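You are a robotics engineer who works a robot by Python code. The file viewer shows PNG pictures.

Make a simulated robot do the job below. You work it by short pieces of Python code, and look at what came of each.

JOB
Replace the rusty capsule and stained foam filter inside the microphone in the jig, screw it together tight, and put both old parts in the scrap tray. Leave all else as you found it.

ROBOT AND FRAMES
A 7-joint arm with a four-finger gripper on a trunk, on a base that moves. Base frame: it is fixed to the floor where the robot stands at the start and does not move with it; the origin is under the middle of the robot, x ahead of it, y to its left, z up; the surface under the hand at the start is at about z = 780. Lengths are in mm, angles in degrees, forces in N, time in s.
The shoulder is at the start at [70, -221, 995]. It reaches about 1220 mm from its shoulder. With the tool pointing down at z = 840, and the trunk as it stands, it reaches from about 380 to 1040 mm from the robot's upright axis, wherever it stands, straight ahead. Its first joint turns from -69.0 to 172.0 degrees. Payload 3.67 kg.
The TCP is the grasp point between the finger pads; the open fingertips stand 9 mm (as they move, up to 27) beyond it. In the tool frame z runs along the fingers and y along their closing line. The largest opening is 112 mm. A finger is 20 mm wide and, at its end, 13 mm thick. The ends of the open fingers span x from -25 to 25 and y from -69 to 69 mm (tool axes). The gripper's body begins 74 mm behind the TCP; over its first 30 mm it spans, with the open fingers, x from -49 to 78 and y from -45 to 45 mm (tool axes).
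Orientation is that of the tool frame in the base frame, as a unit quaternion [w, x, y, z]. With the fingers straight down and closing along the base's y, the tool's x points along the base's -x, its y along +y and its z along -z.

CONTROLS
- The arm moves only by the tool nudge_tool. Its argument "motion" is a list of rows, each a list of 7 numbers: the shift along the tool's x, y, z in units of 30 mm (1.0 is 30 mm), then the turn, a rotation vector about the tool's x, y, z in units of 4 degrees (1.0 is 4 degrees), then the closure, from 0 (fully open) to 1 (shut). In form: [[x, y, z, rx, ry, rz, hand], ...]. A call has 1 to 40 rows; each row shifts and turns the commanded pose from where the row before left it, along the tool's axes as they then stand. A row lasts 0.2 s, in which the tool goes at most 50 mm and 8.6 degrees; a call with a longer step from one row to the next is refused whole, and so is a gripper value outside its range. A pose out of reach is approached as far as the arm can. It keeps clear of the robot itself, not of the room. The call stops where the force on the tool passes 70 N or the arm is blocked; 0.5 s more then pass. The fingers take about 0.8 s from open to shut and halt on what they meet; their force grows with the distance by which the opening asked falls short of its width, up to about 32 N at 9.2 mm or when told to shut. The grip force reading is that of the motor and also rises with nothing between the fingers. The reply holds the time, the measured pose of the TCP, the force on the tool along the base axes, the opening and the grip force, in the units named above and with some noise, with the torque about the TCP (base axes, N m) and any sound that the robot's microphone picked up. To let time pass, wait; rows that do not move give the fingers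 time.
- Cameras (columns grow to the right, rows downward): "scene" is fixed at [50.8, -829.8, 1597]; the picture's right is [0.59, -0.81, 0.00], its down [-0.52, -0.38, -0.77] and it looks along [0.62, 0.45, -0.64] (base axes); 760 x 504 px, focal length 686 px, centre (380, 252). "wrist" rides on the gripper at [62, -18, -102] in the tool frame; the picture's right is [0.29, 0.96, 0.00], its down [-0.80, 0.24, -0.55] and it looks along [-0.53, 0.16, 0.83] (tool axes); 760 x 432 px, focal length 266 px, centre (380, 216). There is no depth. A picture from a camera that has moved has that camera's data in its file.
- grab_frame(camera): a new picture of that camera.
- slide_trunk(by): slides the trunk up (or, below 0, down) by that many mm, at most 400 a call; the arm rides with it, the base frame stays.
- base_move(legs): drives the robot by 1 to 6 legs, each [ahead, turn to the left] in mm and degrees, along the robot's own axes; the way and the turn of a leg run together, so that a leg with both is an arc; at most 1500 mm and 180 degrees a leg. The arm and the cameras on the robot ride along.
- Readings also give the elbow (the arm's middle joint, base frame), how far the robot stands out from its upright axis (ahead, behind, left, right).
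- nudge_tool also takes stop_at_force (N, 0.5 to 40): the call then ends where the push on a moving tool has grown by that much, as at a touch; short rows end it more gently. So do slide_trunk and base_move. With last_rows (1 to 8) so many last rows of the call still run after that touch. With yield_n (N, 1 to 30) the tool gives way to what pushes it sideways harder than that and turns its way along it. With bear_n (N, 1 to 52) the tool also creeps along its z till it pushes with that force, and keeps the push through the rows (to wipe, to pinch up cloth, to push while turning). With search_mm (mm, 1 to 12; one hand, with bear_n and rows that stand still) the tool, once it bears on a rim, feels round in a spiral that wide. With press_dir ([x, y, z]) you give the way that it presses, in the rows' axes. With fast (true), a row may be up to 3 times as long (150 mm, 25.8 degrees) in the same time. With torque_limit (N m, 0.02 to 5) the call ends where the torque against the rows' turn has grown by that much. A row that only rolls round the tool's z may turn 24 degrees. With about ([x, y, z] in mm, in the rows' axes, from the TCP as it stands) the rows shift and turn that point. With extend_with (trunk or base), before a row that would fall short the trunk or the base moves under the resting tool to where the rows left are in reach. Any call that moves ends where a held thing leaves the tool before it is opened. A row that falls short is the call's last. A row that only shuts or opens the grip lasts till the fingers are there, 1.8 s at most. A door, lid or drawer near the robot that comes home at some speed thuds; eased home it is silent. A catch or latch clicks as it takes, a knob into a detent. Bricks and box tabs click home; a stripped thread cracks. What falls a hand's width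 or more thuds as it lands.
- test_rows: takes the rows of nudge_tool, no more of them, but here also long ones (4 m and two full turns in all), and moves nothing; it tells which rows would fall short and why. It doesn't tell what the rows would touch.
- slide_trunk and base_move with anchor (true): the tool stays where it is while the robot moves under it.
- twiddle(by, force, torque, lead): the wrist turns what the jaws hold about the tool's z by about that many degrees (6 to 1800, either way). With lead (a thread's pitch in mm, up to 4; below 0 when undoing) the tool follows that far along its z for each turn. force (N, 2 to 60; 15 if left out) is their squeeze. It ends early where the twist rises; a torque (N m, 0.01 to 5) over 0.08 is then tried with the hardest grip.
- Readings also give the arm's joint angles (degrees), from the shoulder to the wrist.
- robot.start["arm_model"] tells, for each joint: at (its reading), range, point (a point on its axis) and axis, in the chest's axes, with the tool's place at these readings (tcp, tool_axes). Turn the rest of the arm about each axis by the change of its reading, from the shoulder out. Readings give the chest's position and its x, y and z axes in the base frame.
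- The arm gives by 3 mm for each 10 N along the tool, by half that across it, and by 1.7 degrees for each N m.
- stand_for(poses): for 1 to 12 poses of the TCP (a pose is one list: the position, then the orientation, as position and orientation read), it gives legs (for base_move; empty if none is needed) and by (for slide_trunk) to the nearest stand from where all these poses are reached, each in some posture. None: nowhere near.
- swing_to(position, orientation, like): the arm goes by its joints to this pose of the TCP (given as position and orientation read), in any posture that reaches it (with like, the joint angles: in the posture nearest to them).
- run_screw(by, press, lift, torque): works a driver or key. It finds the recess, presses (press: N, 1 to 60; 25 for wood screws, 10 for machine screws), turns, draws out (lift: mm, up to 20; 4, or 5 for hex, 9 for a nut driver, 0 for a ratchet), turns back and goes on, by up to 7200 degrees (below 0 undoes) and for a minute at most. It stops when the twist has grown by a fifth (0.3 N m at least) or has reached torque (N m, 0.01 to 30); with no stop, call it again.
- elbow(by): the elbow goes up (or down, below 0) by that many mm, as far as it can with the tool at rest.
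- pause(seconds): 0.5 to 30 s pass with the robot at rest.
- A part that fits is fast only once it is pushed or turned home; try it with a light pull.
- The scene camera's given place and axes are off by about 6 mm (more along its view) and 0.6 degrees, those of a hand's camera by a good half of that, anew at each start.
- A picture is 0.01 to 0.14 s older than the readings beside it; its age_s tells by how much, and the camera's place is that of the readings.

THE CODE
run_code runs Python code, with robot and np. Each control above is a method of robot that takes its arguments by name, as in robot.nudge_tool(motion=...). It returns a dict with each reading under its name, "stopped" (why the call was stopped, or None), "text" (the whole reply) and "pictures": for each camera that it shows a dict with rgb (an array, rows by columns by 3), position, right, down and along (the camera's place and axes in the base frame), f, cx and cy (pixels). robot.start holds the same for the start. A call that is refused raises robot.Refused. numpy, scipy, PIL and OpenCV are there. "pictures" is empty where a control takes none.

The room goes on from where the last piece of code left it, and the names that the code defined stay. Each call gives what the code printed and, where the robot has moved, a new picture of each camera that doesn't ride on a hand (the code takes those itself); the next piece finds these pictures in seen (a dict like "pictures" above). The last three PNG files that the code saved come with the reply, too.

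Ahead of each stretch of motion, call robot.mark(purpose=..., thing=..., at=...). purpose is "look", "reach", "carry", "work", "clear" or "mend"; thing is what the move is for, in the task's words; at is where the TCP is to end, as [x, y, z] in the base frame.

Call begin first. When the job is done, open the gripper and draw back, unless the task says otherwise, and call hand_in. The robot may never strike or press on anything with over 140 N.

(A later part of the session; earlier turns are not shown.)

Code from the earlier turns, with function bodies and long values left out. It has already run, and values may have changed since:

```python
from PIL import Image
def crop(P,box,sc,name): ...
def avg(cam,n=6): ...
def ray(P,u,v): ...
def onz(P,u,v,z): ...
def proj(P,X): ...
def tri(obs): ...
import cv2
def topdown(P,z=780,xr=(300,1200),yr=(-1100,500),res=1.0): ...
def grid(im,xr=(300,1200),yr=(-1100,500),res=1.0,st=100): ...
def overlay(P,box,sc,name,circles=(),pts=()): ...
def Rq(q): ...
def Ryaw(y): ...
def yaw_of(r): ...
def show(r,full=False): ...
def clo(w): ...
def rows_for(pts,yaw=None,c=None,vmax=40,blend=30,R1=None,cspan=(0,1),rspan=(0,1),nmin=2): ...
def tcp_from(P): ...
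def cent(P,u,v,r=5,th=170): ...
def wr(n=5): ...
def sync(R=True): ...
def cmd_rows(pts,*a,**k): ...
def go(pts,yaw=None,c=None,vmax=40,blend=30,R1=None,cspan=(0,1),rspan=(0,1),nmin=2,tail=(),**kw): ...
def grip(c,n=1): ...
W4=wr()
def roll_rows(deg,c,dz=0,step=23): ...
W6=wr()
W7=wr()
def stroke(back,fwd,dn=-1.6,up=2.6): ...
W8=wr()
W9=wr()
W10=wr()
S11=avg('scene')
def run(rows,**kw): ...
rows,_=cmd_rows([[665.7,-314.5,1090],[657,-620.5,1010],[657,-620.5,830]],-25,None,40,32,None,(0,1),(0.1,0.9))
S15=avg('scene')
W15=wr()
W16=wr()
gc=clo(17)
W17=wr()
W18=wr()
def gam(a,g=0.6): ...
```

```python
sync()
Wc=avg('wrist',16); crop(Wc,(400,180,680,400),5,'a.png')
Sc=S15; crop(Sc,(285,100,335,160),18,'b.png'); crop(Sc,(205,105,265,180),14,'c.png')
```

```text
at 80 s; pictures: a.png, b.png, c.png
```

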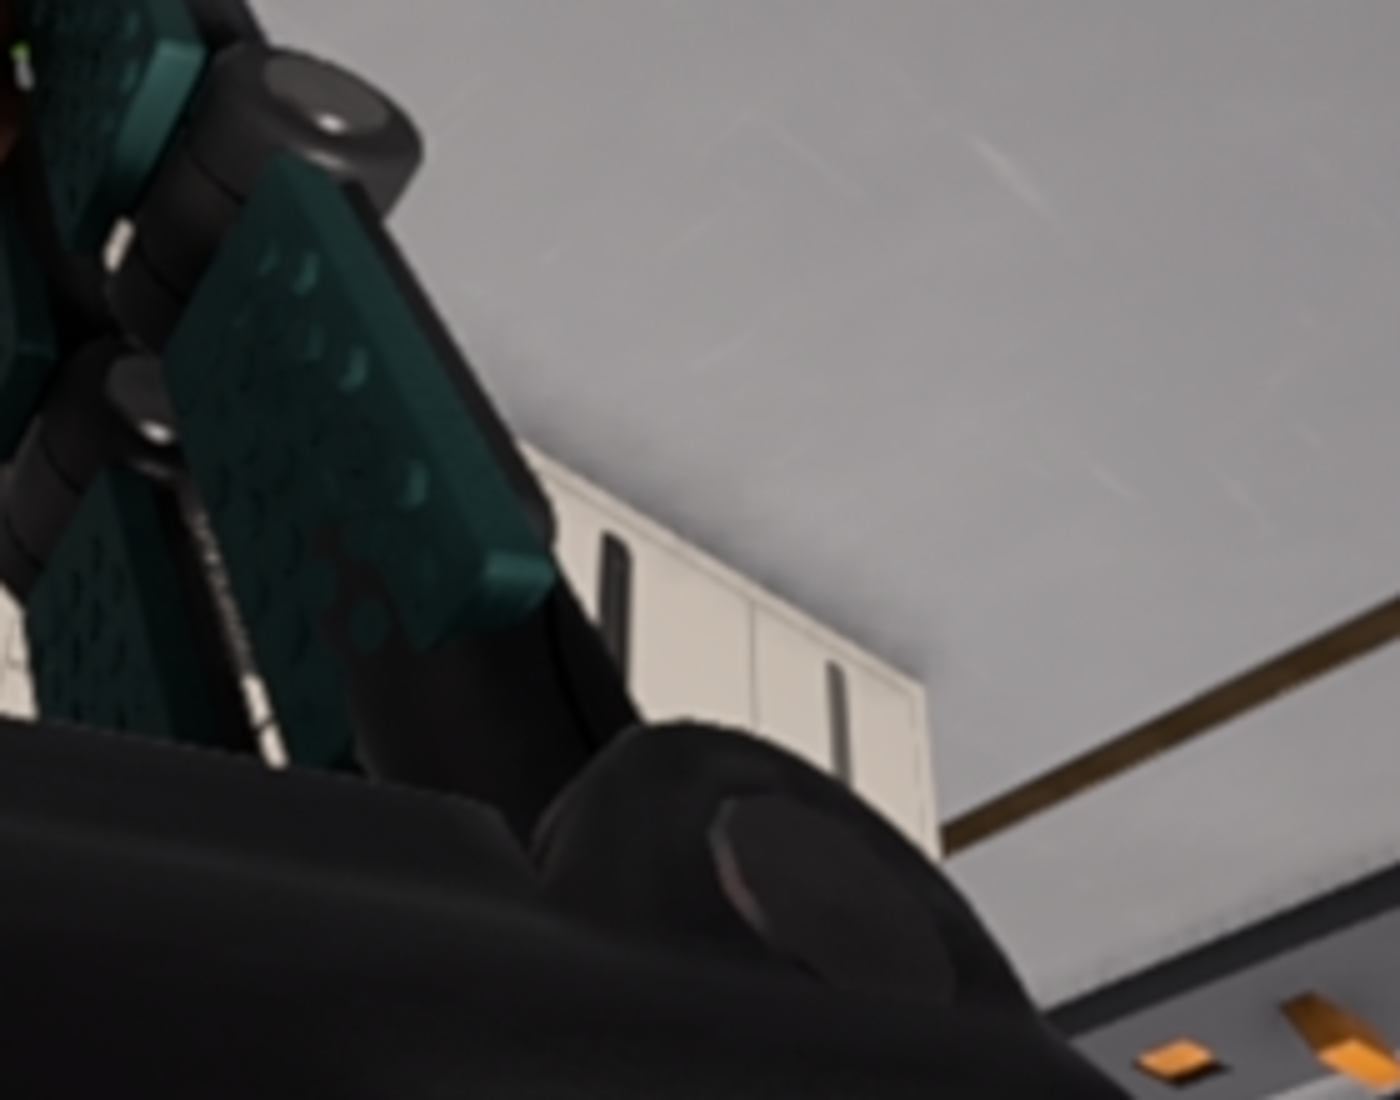

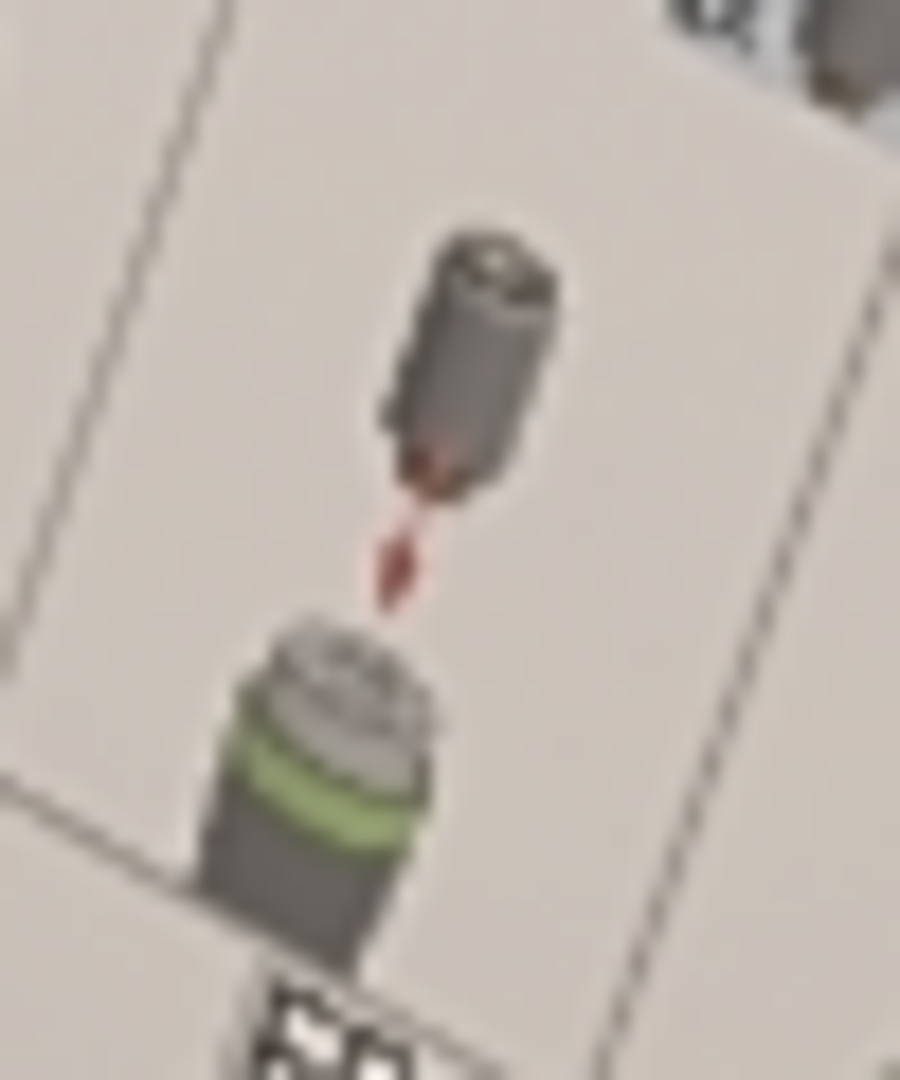

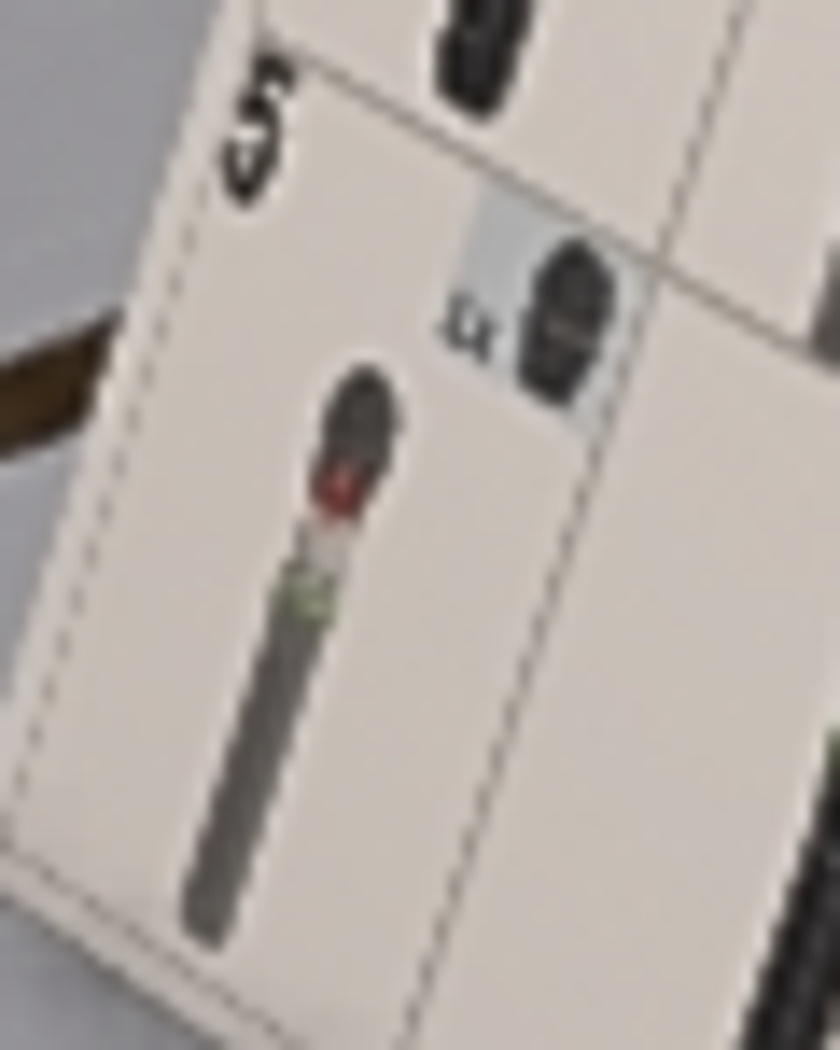

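```python
robot.mark(purpose='work',thing='rusty capsule (pull out)',at=[665.2,-315.8,1040])
go([[665.2,-316,1016]],yaw=6,vmax=2.5,tail=[gc]*3)
W19=wr()
Image.fromarray(gam(np.hstack([W18['rgb'][60:260,310:450],W19['rgb'][60:260,310:450]]))).resize((1400,1000),Image.BICUBIC).save('a.png')
```

```text
t 81.9 pos [665.1, -315.5, 1012.8] ypr [6.07 0.25 0.33] F [-1.1, -2.5, -7.8] T [-0.04, 0.08, 0.14] w 23.6 g 18.2 J [147.4, 50.1, 42.5, 107.8, -57.7, -82.7, 34.5] stop None ['mean force: [-0.61, -1.37, -8.21]', "joints allow a turn about the tool's z of: [210.0, -210.0]"]
   cmd [ 665.2 -316.  1016. ] err [-0.1  0.5 -3.2]
at 82 s; pictures: scene, a.png
```

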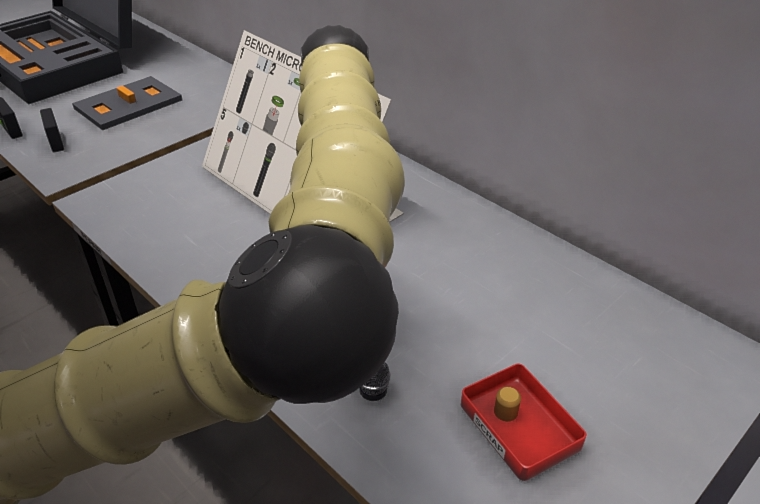

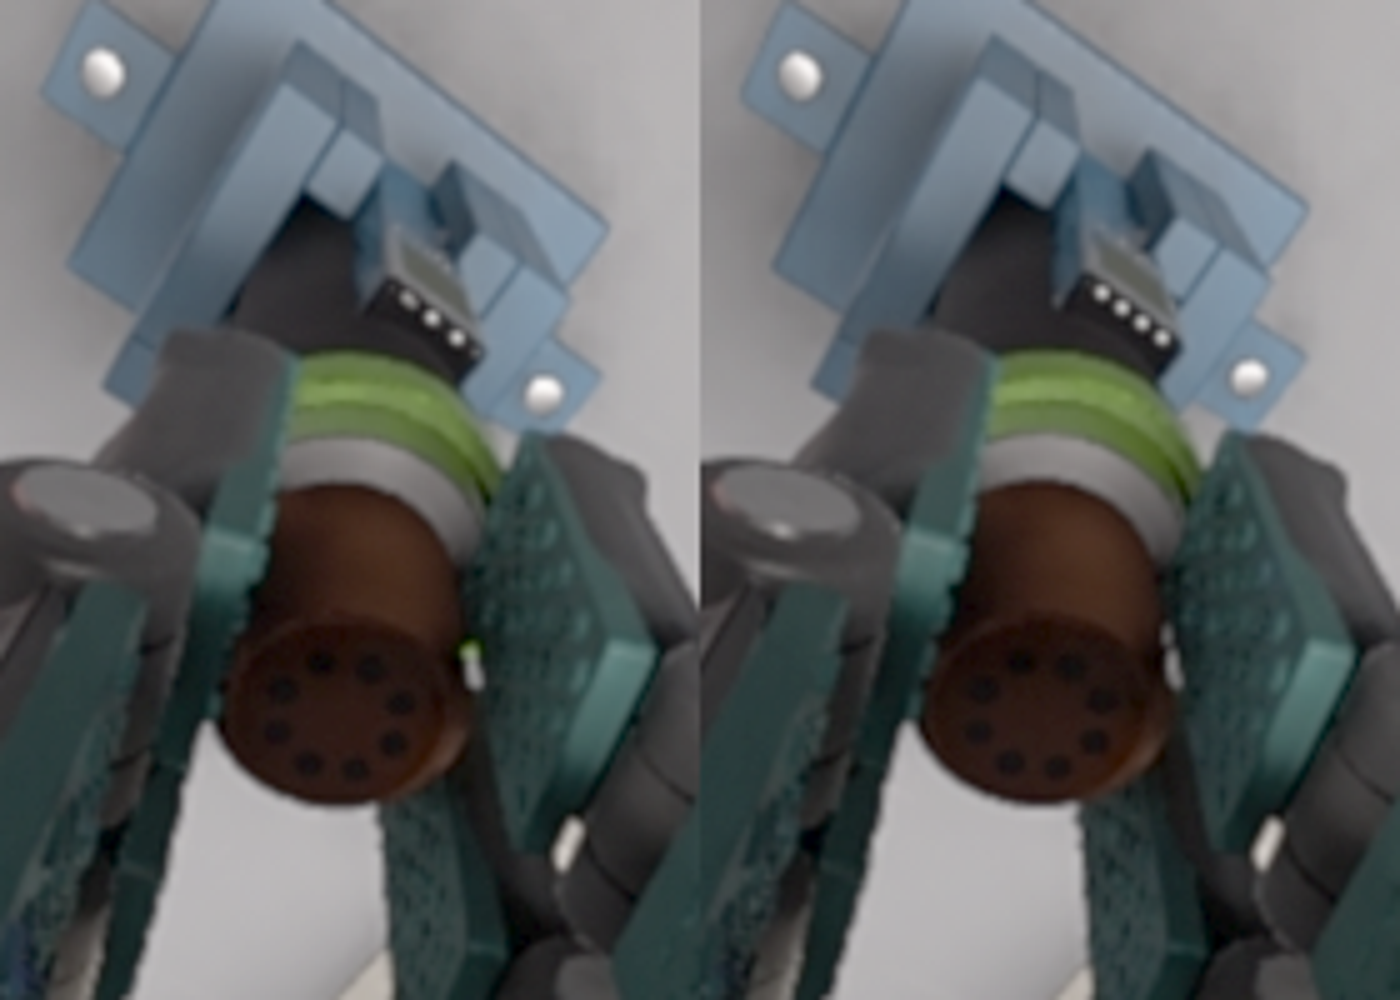

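```python
go([[665.0,-316.3,1015.5]],yaw=6.9,tail=[gc]*3)
W20=wr()
Image.fromarray(gam(np.hstack([W19['rgb'][60:260,310:450],W20['rgb'][60:260,310:450]]))).resize((1400,1000),Image.BICUBIC).save('a.png')
```

```text
t 83.0 pos [665.0, -315.8, 1014.8] ypr [6.88 0.24 0.22] F [-1.1, 0.6, -2.2] T [-0.06, -0.01, -0.01] w 23.6 g 18.0 J [147.5, 50.1, 42.6, 107.8, -57.6, -82.9, 34.0] stop None ['mean force: [0.01, -0.6, -2.14]', "joints allow a turn about the tool's z of: [210.0, -210.0]"]
   cmd [ 665.  -316.3 1015.5] err [ 0.   0.5 -0.7]
at 83 s; pictures: scene, a.png
```

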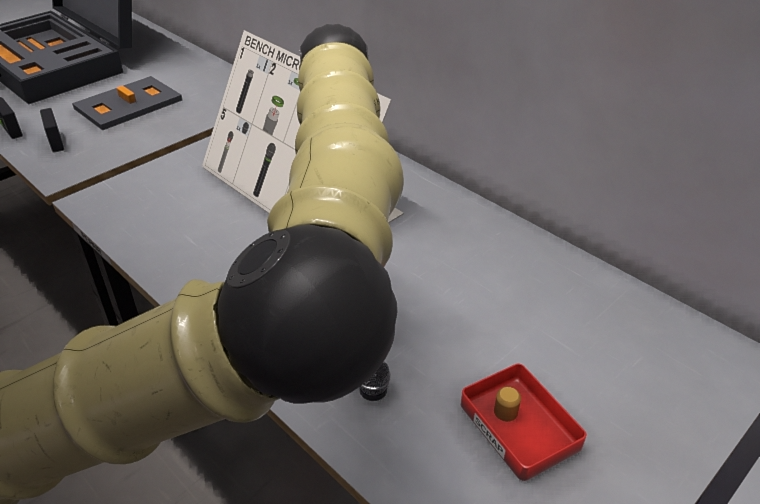

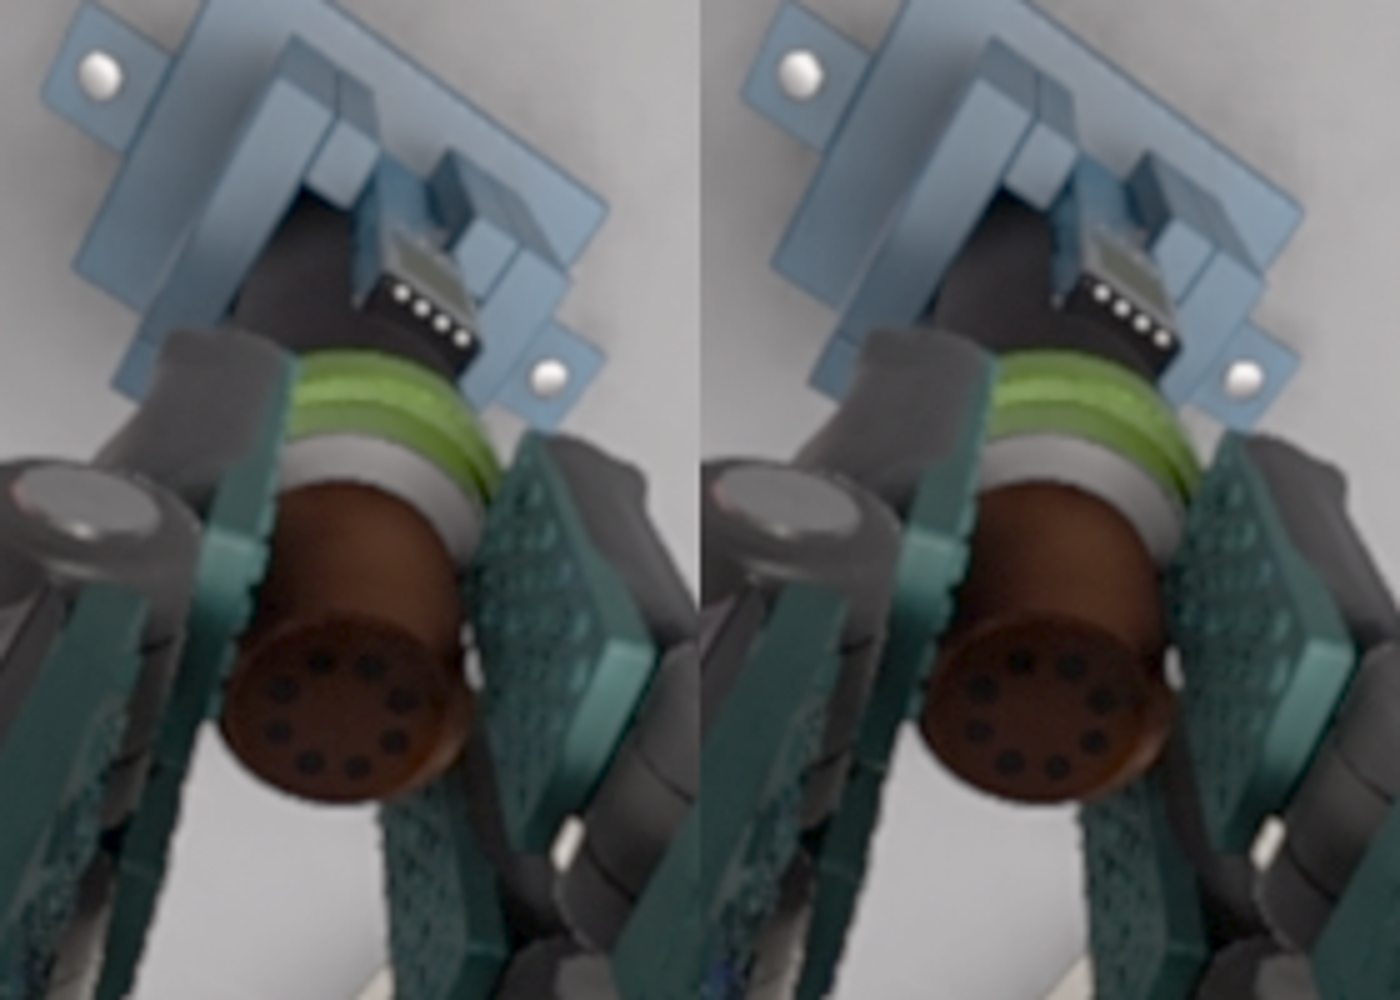

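```python
def virt(P,X,half=35,n=460):
    a=np.array(X)-P['position']; d=np.linalg.norm(a); a/=d; rgt=np.cross(a,[0,0,1]); rgt/=np.linalg.norm(rgt); dn=np.cross(a,rgt)
    s=np.linspace(-half,half,n); U,V=np.meshgrid(s,s); G=np.array(X)+U[...,None]*rgt+V[...,None]*dn
    uv=proj(P,G).astype(np.float32); return cv2.remap(P['rgb'],uv[...,0]-.5,uv[...,1]-.5,cv2.INTER_LANCZOS4)
ims=[virt(P,[450,-670,797]) for P in (W6,W7,W8,W9,W10)]+[virt(W4,[450,-670,797])]
im=np.vstack([np.hstack(ims[:3]),np.hstack(ims[3:])]).astype(float)
Image.fromarray(np.clip((im-20)*1.9,0,255).astype(np.uint8)).save('a.png')
Sm=np.mean([x['rgb'].astype(float) for x in (S11,S15)],0).astype(np.uint8)
crop(Sm,(315,82,348,115),30,'b.png'); crop(Sm,(255,90,295,135),24,'c.png')
```

```text
at 83 s; pictures: a.png, b.png, c.png
```

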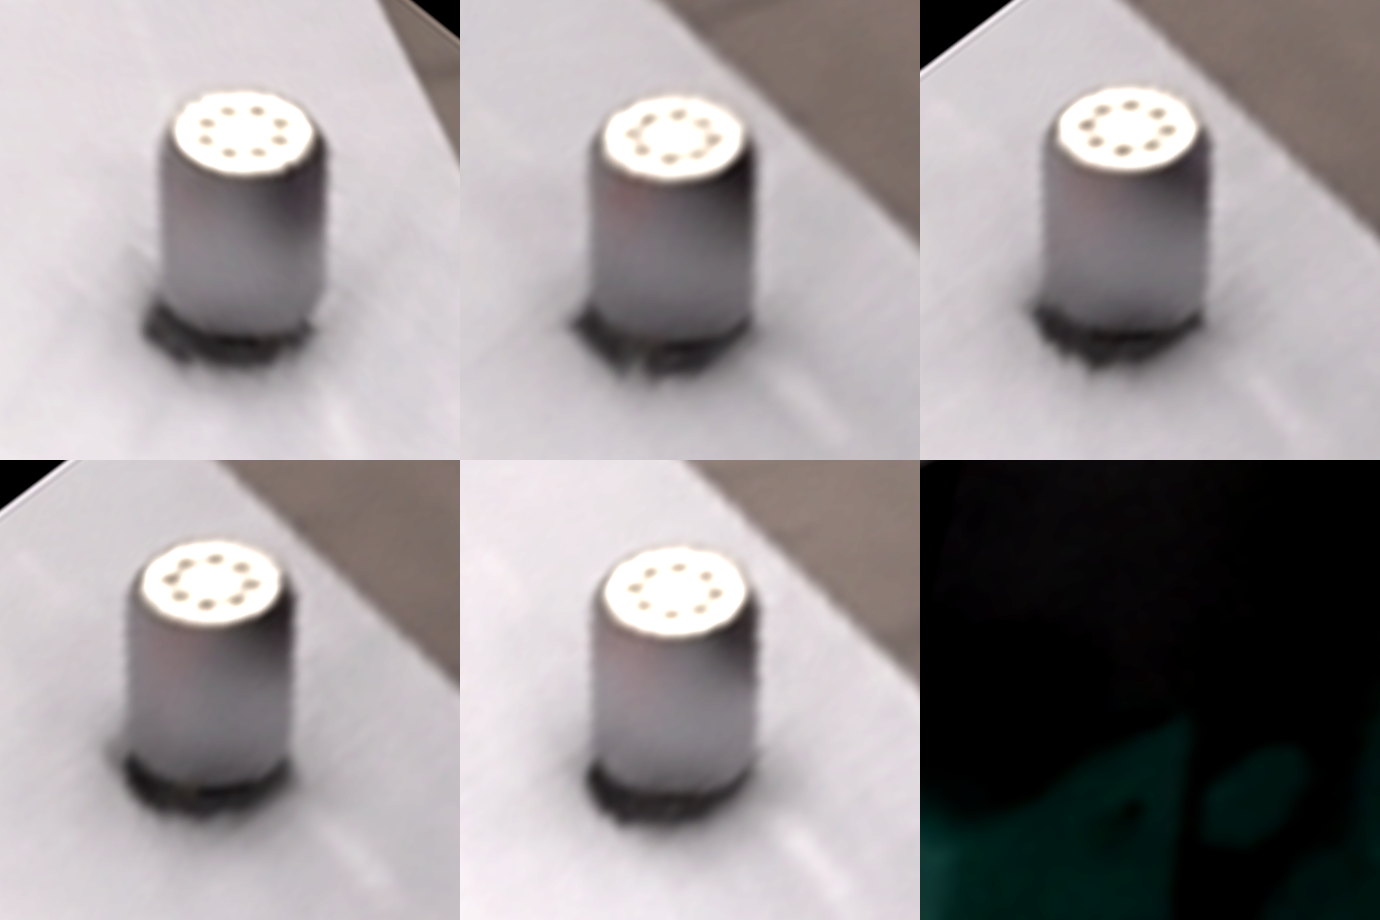

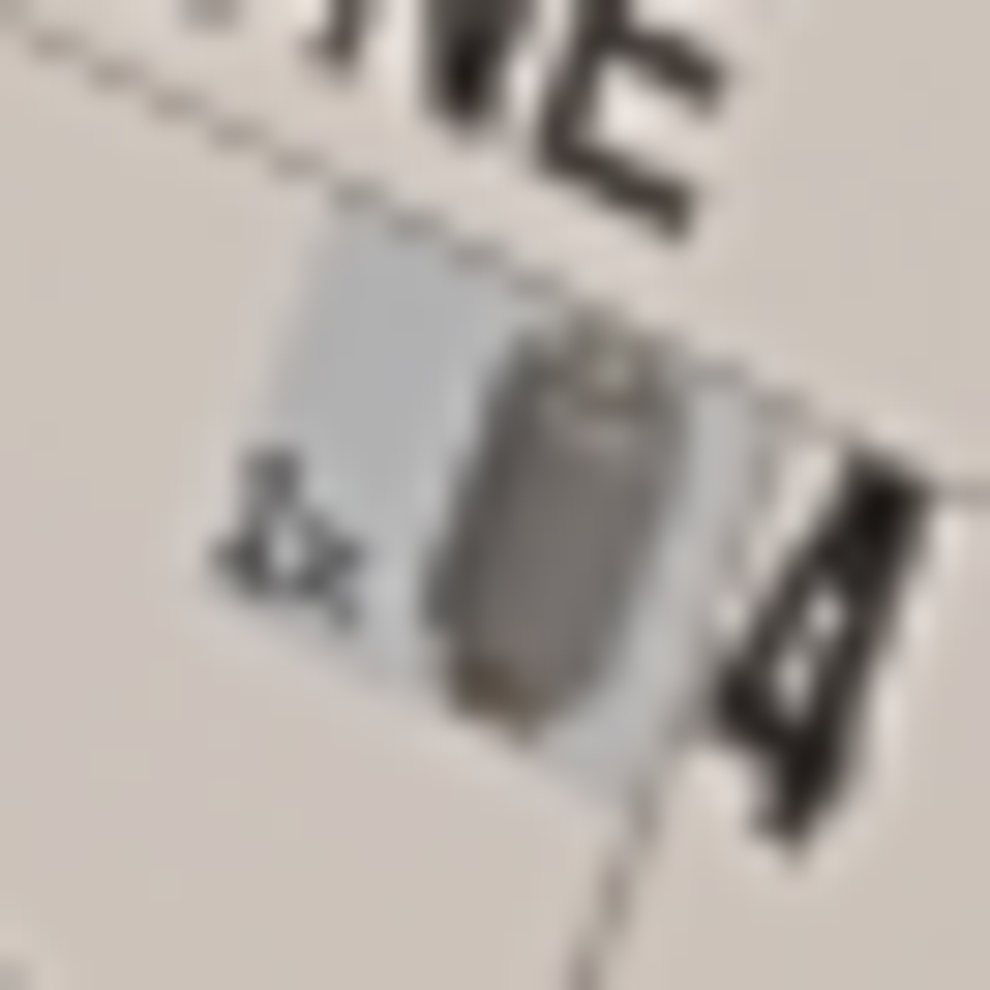

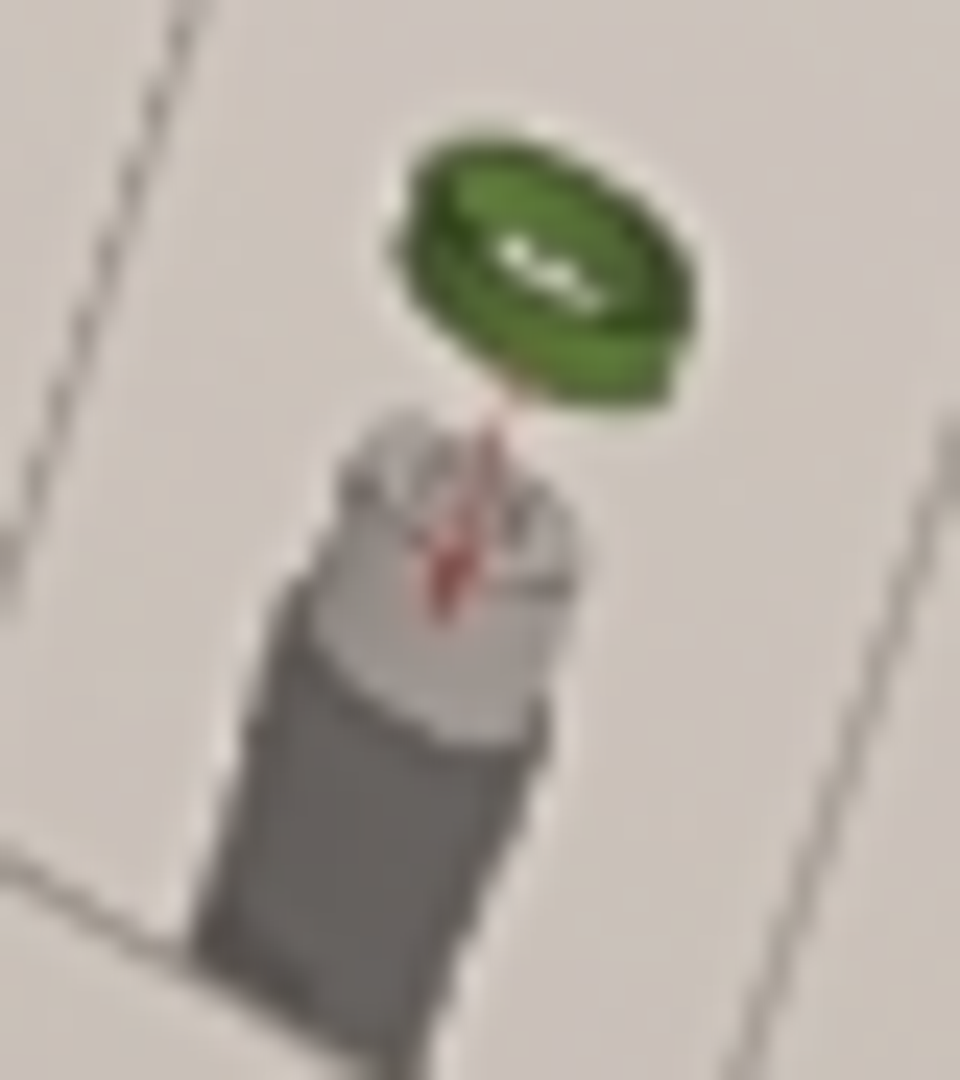

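```python
def pattern(P,z,c=(665.3,-315.5),res=0.08):
    im=topdown(P,z,(c[0]-18,c[0]+18),(c[1]-18,c[1]+18),res); a=im[...,0].astype(float)
    from scipy.ndimage import map_coordinates, gaussian_filter
    a=np.log(gaussian_filter(a,4)+3)
    def sc(x,y,r,th):
        t=np.radians(th+45*np.arange(8)); f=lambda t:map_coordinates(a,[(18-(x+r*np.cos(t)))/res,(18-(y+r*np.sin(t)))/res],order=1).mean()
        return f(t)-f(t+np.pi/8)
    from scipy.optimize import minimize
    b=min(((sc(x,y,6.6,th),x,y,6.6,th) for x in np.arange(-3,3.1,.6) for y in np.arange(-3,3.1,.6) for th in range(0,45,5)))
    o_=minimize(lambda v:sc(*v),b[1:],method='Powell'); v=o_.x
    return np.array([c[0]+v[0],c[1]+v[1],v[2],v[3]%45,o_.fun]),im
ims=[];ims2=[]
for P,dz in ((W16,0),(W17,0),(W18,0),(W19,3),(W20,5)):
    v,im=pattern(P,1003+dz); print(v); ims.append(cv2.resize(gam(im),(280,280)))
    ims2.append(gam(topdown(P,935+dz,(625,667),(-335,-293),0.15))[:280,:280])
Image.fromarray(np.vstack([np.hstack(ims),np.hstack(ims2)])).save('a.png')
```

```text
[ 665.65 -314.5     5.97   35.7    -0.92]
[ 667.09 -314.97    6.24   35.42   -0.72]
[ 666.19 -315.08    5.98   40.17   -0.82]
[ 666.19 -314.95    6.11   38.87   -0.76]
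[ 666.11 -315.29    6.05   39.76   -0.8 ]
at 83 s; pictures: a.png
```

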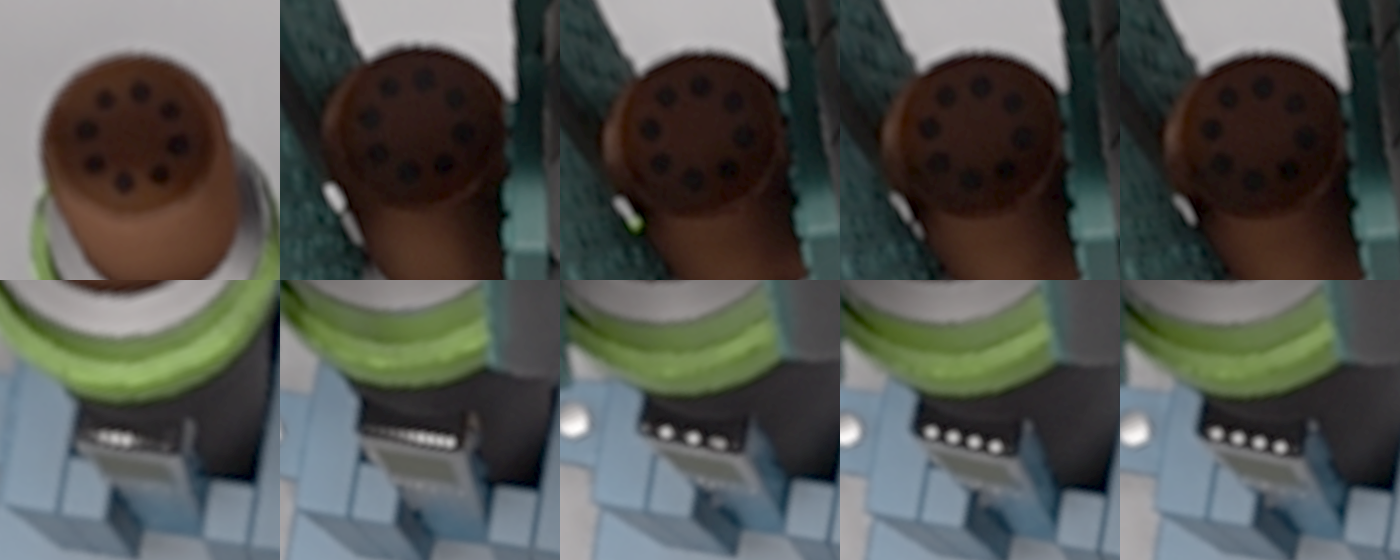

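```python
robot.mark(purpose='work',thing='rusty capsule (unscrew)',at=[665.3,-316,1012])
gh=clo(12)
go([[665.3,-316.3,1009.6]],yaw=7.2,c=gh,vmax=3)
r=run(roll_rows(-170,gh,dz=2.8,step=12)+[[0,0,0,0,0,0,gh]]*3,torque_limit=0.5)
W21=wr(); print(pattern(W21,1004)[0])
Image.fromarray(gam(np.hstack([W20['rgb'][60:260,310:450],W21['rgb'][60:260,310:450]]))).resize((1400,1000),Image.BICUBIC).save('a.png')
```

```text
t 83.7 pos [665.3, -316.5, 1008.5] ypr [7.11 0.36 0.32] F [0.4, -0.4, -1.6] T [0.0, -0.03, 0.0] w 23.4 g 30.8 J [147.2, 50.3, 42.4, 108.0, -57.8, -82.4, 33.5] stop None ["joints allow a turn about the tool's z of: [210.0, -210.0]"]
   cmd [ 665.3 -316.3 1009.6] err [ 0.  -0.2 -1.1]
t 87.5 pos [664.7, -316.6, 1010.8] ypr [176.91  -0.12   0.11] F [-0.3, 0.2, -1.9] T [-0.05, -0.08, -0.03] w 23.4 g 30.5 J [132.7, 57.0, 63.3, 108.1, -66.0, -92.8, -130.5] stop None ['mean force: [0.39, -0.29, -2.49]', "joints allow a turn about the tool's z of: [360.0, -40.0]"]
   cmd [ 665.3 -316.3 1012.4] err [-0.6 -0.3 -1.6]
[ 663.41 -316.83    6.3    29.88   -0.73]
at 88 s; pictures: scene, a.png
```

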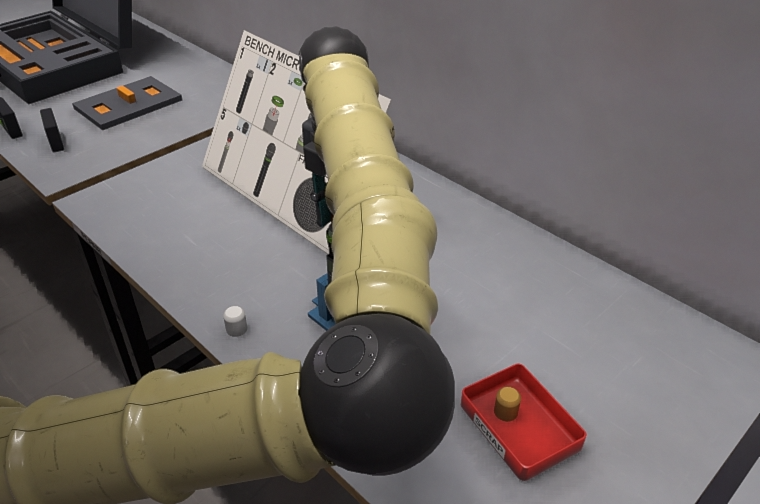

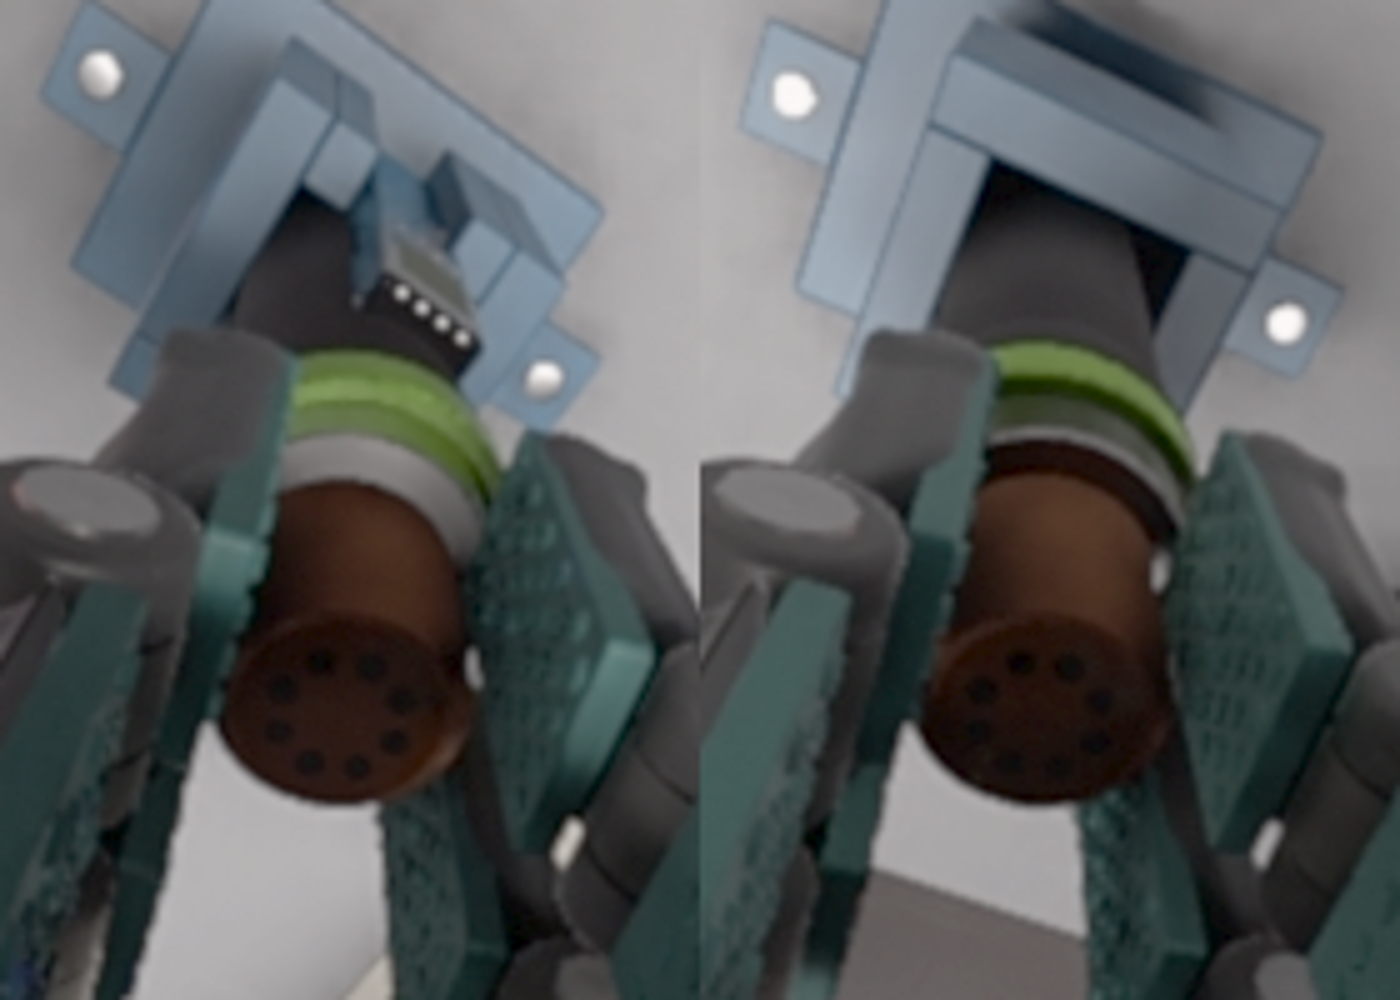

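```python
o=clo(36); g=gc; totalc=175
for i in range(5):
    r=stroke(280,280 if i else 260,dn=-2.6,up=3.2); totalc+=280 if i else 260
    if r['mean force'][2]>-1.2 or r['stopped']: break
print(totalc)
W22=wr(); S22=avg('scene')
Image.fromarray(gam(np.hstack([W21['rgb'][60:260,310:450],W22['rgb'][60:260,310:450]]))).resize((1400,1000),Image.BICUBIC).save('a.png')
```

```text
t 95.0 pos [665.6, -316.3, 1011.5] ypr [157.15   0.18   0.27] F [0.5, -0.4, -1.9] T [0.0, -0.03, 0.03] w 24.2 g 18.6 J [133.6, 56.6, 62.0, 107.8, -65.3, -92.4, -111.1] stop None ['mean force: [0.38, 0.38, -2.21]', "joints allow a turn about the tool's z of: [360.0, -60.0]"]
   cmd [ 665.3 -316.3 1013. ] err [ 0.3  0.  -1.5]
t 102.7 pos [665.4, -316.7, 1011.5] ypr [157.15   0.16   0.38] F [0.9, 0.0, -1.6] T [0.02, -0.02, 0.0] w 23.4 g 19.3 J [133.5, 56.7, 62.2, 107.8, -65.3, -92.5, -111.1] stop None ['mean force: [0.08, 0.37, -2.19]', "joints allow a turn about the tool's z of: [360.0, -60.0]"]
   cmd [ 665.3 -316.3 1013.6] err [ 0.1 -0.4 -2.1]
t 110.4 pos [665.5, -316.5, 1011.3] ypr [157.16   0.04   0.36] F [0.3, -0.7, 0.1] T [0.0, -0.02, -0.01] w 24.1 g 19.6 J [132.9, 56.8, 62.9, 107.9, -65.6, -92.8, -110.9] stop None ['mean force: [-0.01, 0.22, -0.43]', "joints allow a turn about the tool's z of: [360.0, -60.0]"]
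   cmd [ 665.3 -316.3 1014.2] err [ 0.2 -0.2 -2.9]
995
at 110 s; pictures: scene, a.png
```

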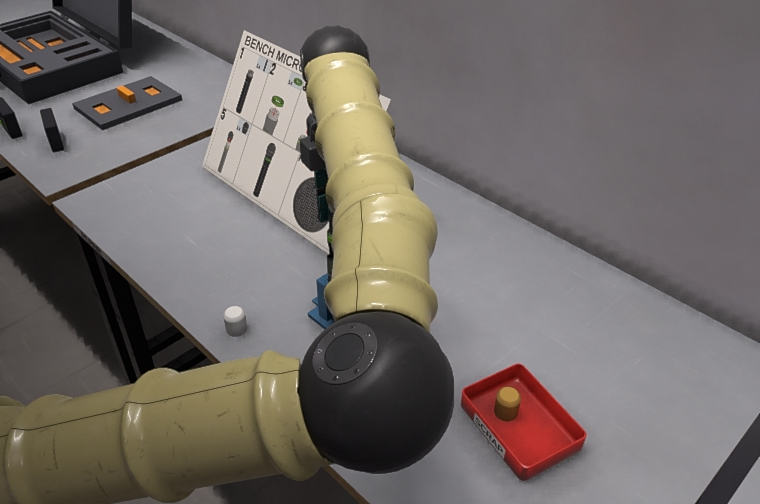

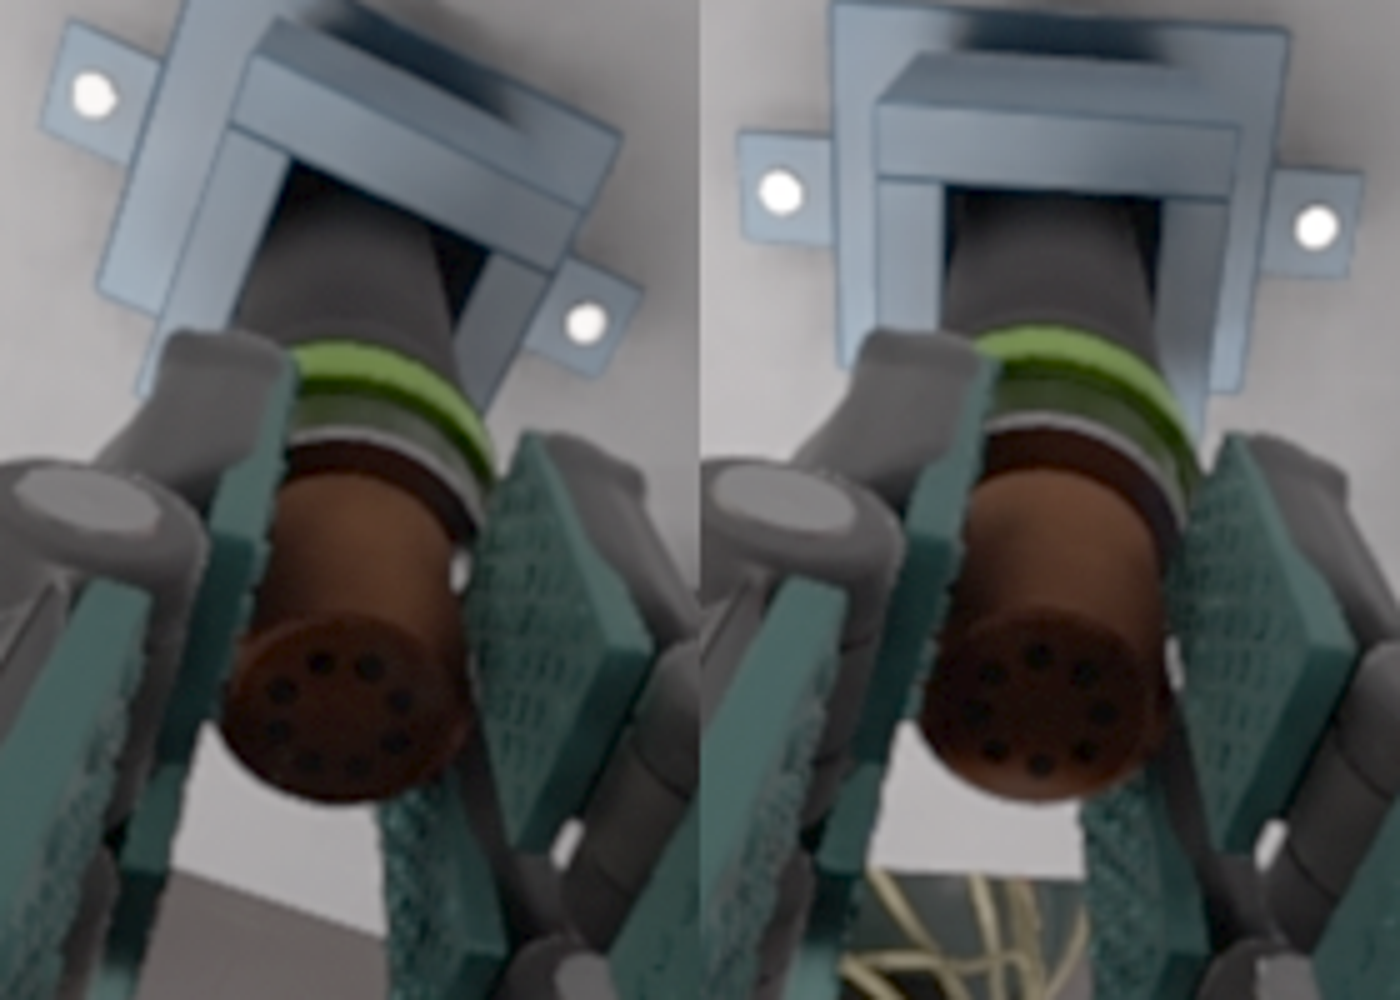

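```python
robot.mark(purpose='carry',thing='rusty capsule',at=[633,-672,822])
go([[665.3,-316.3,1034]],vmax=8,tail=[gc]*2)
W23=wr()
Image.fromarray(gam(np.hstack([W22['rgb'][60:260,310:450],W23['rgb'][60:260,310:450]]))).resize((1400,1000),Image.BICUBIC).save('a.png')
crop(W23,(0,0,760,432),2,'b.png')
for y in (155,65):
    rows,_=cmd_rows([[665.3,-316.3,1065],[633,-672,990],[633,-672,832]],y,None,40,32,None,(0,1),(0.05,0.9))
    print(len(rows),robot.test_rows(motion=rows)['text'])
```

```text
t 111.7 pos [665.6, -316.4, 1030.3] ypr [157.04   0.04   0.36] F [0.1, -0.1, -0.7] T [0.03, 0.0, 0.0] w 24.1 g 19.7 J [134.1, 56.2, 63.2, 106.8, -64.4, -94.1, -111.2] stop None ['mean force: [0.14, 0.01, -0.08]', "joints allow a turn about the tool's z of: [360.0, -60.0]"]
   cmd [ 665.3 -316.3 1034. ] err [ 0.3 -0.1 -3.7]
16 every row is in reach
16 every row is in reach
at 112 s; pictures: scene, a.png, b.png
```

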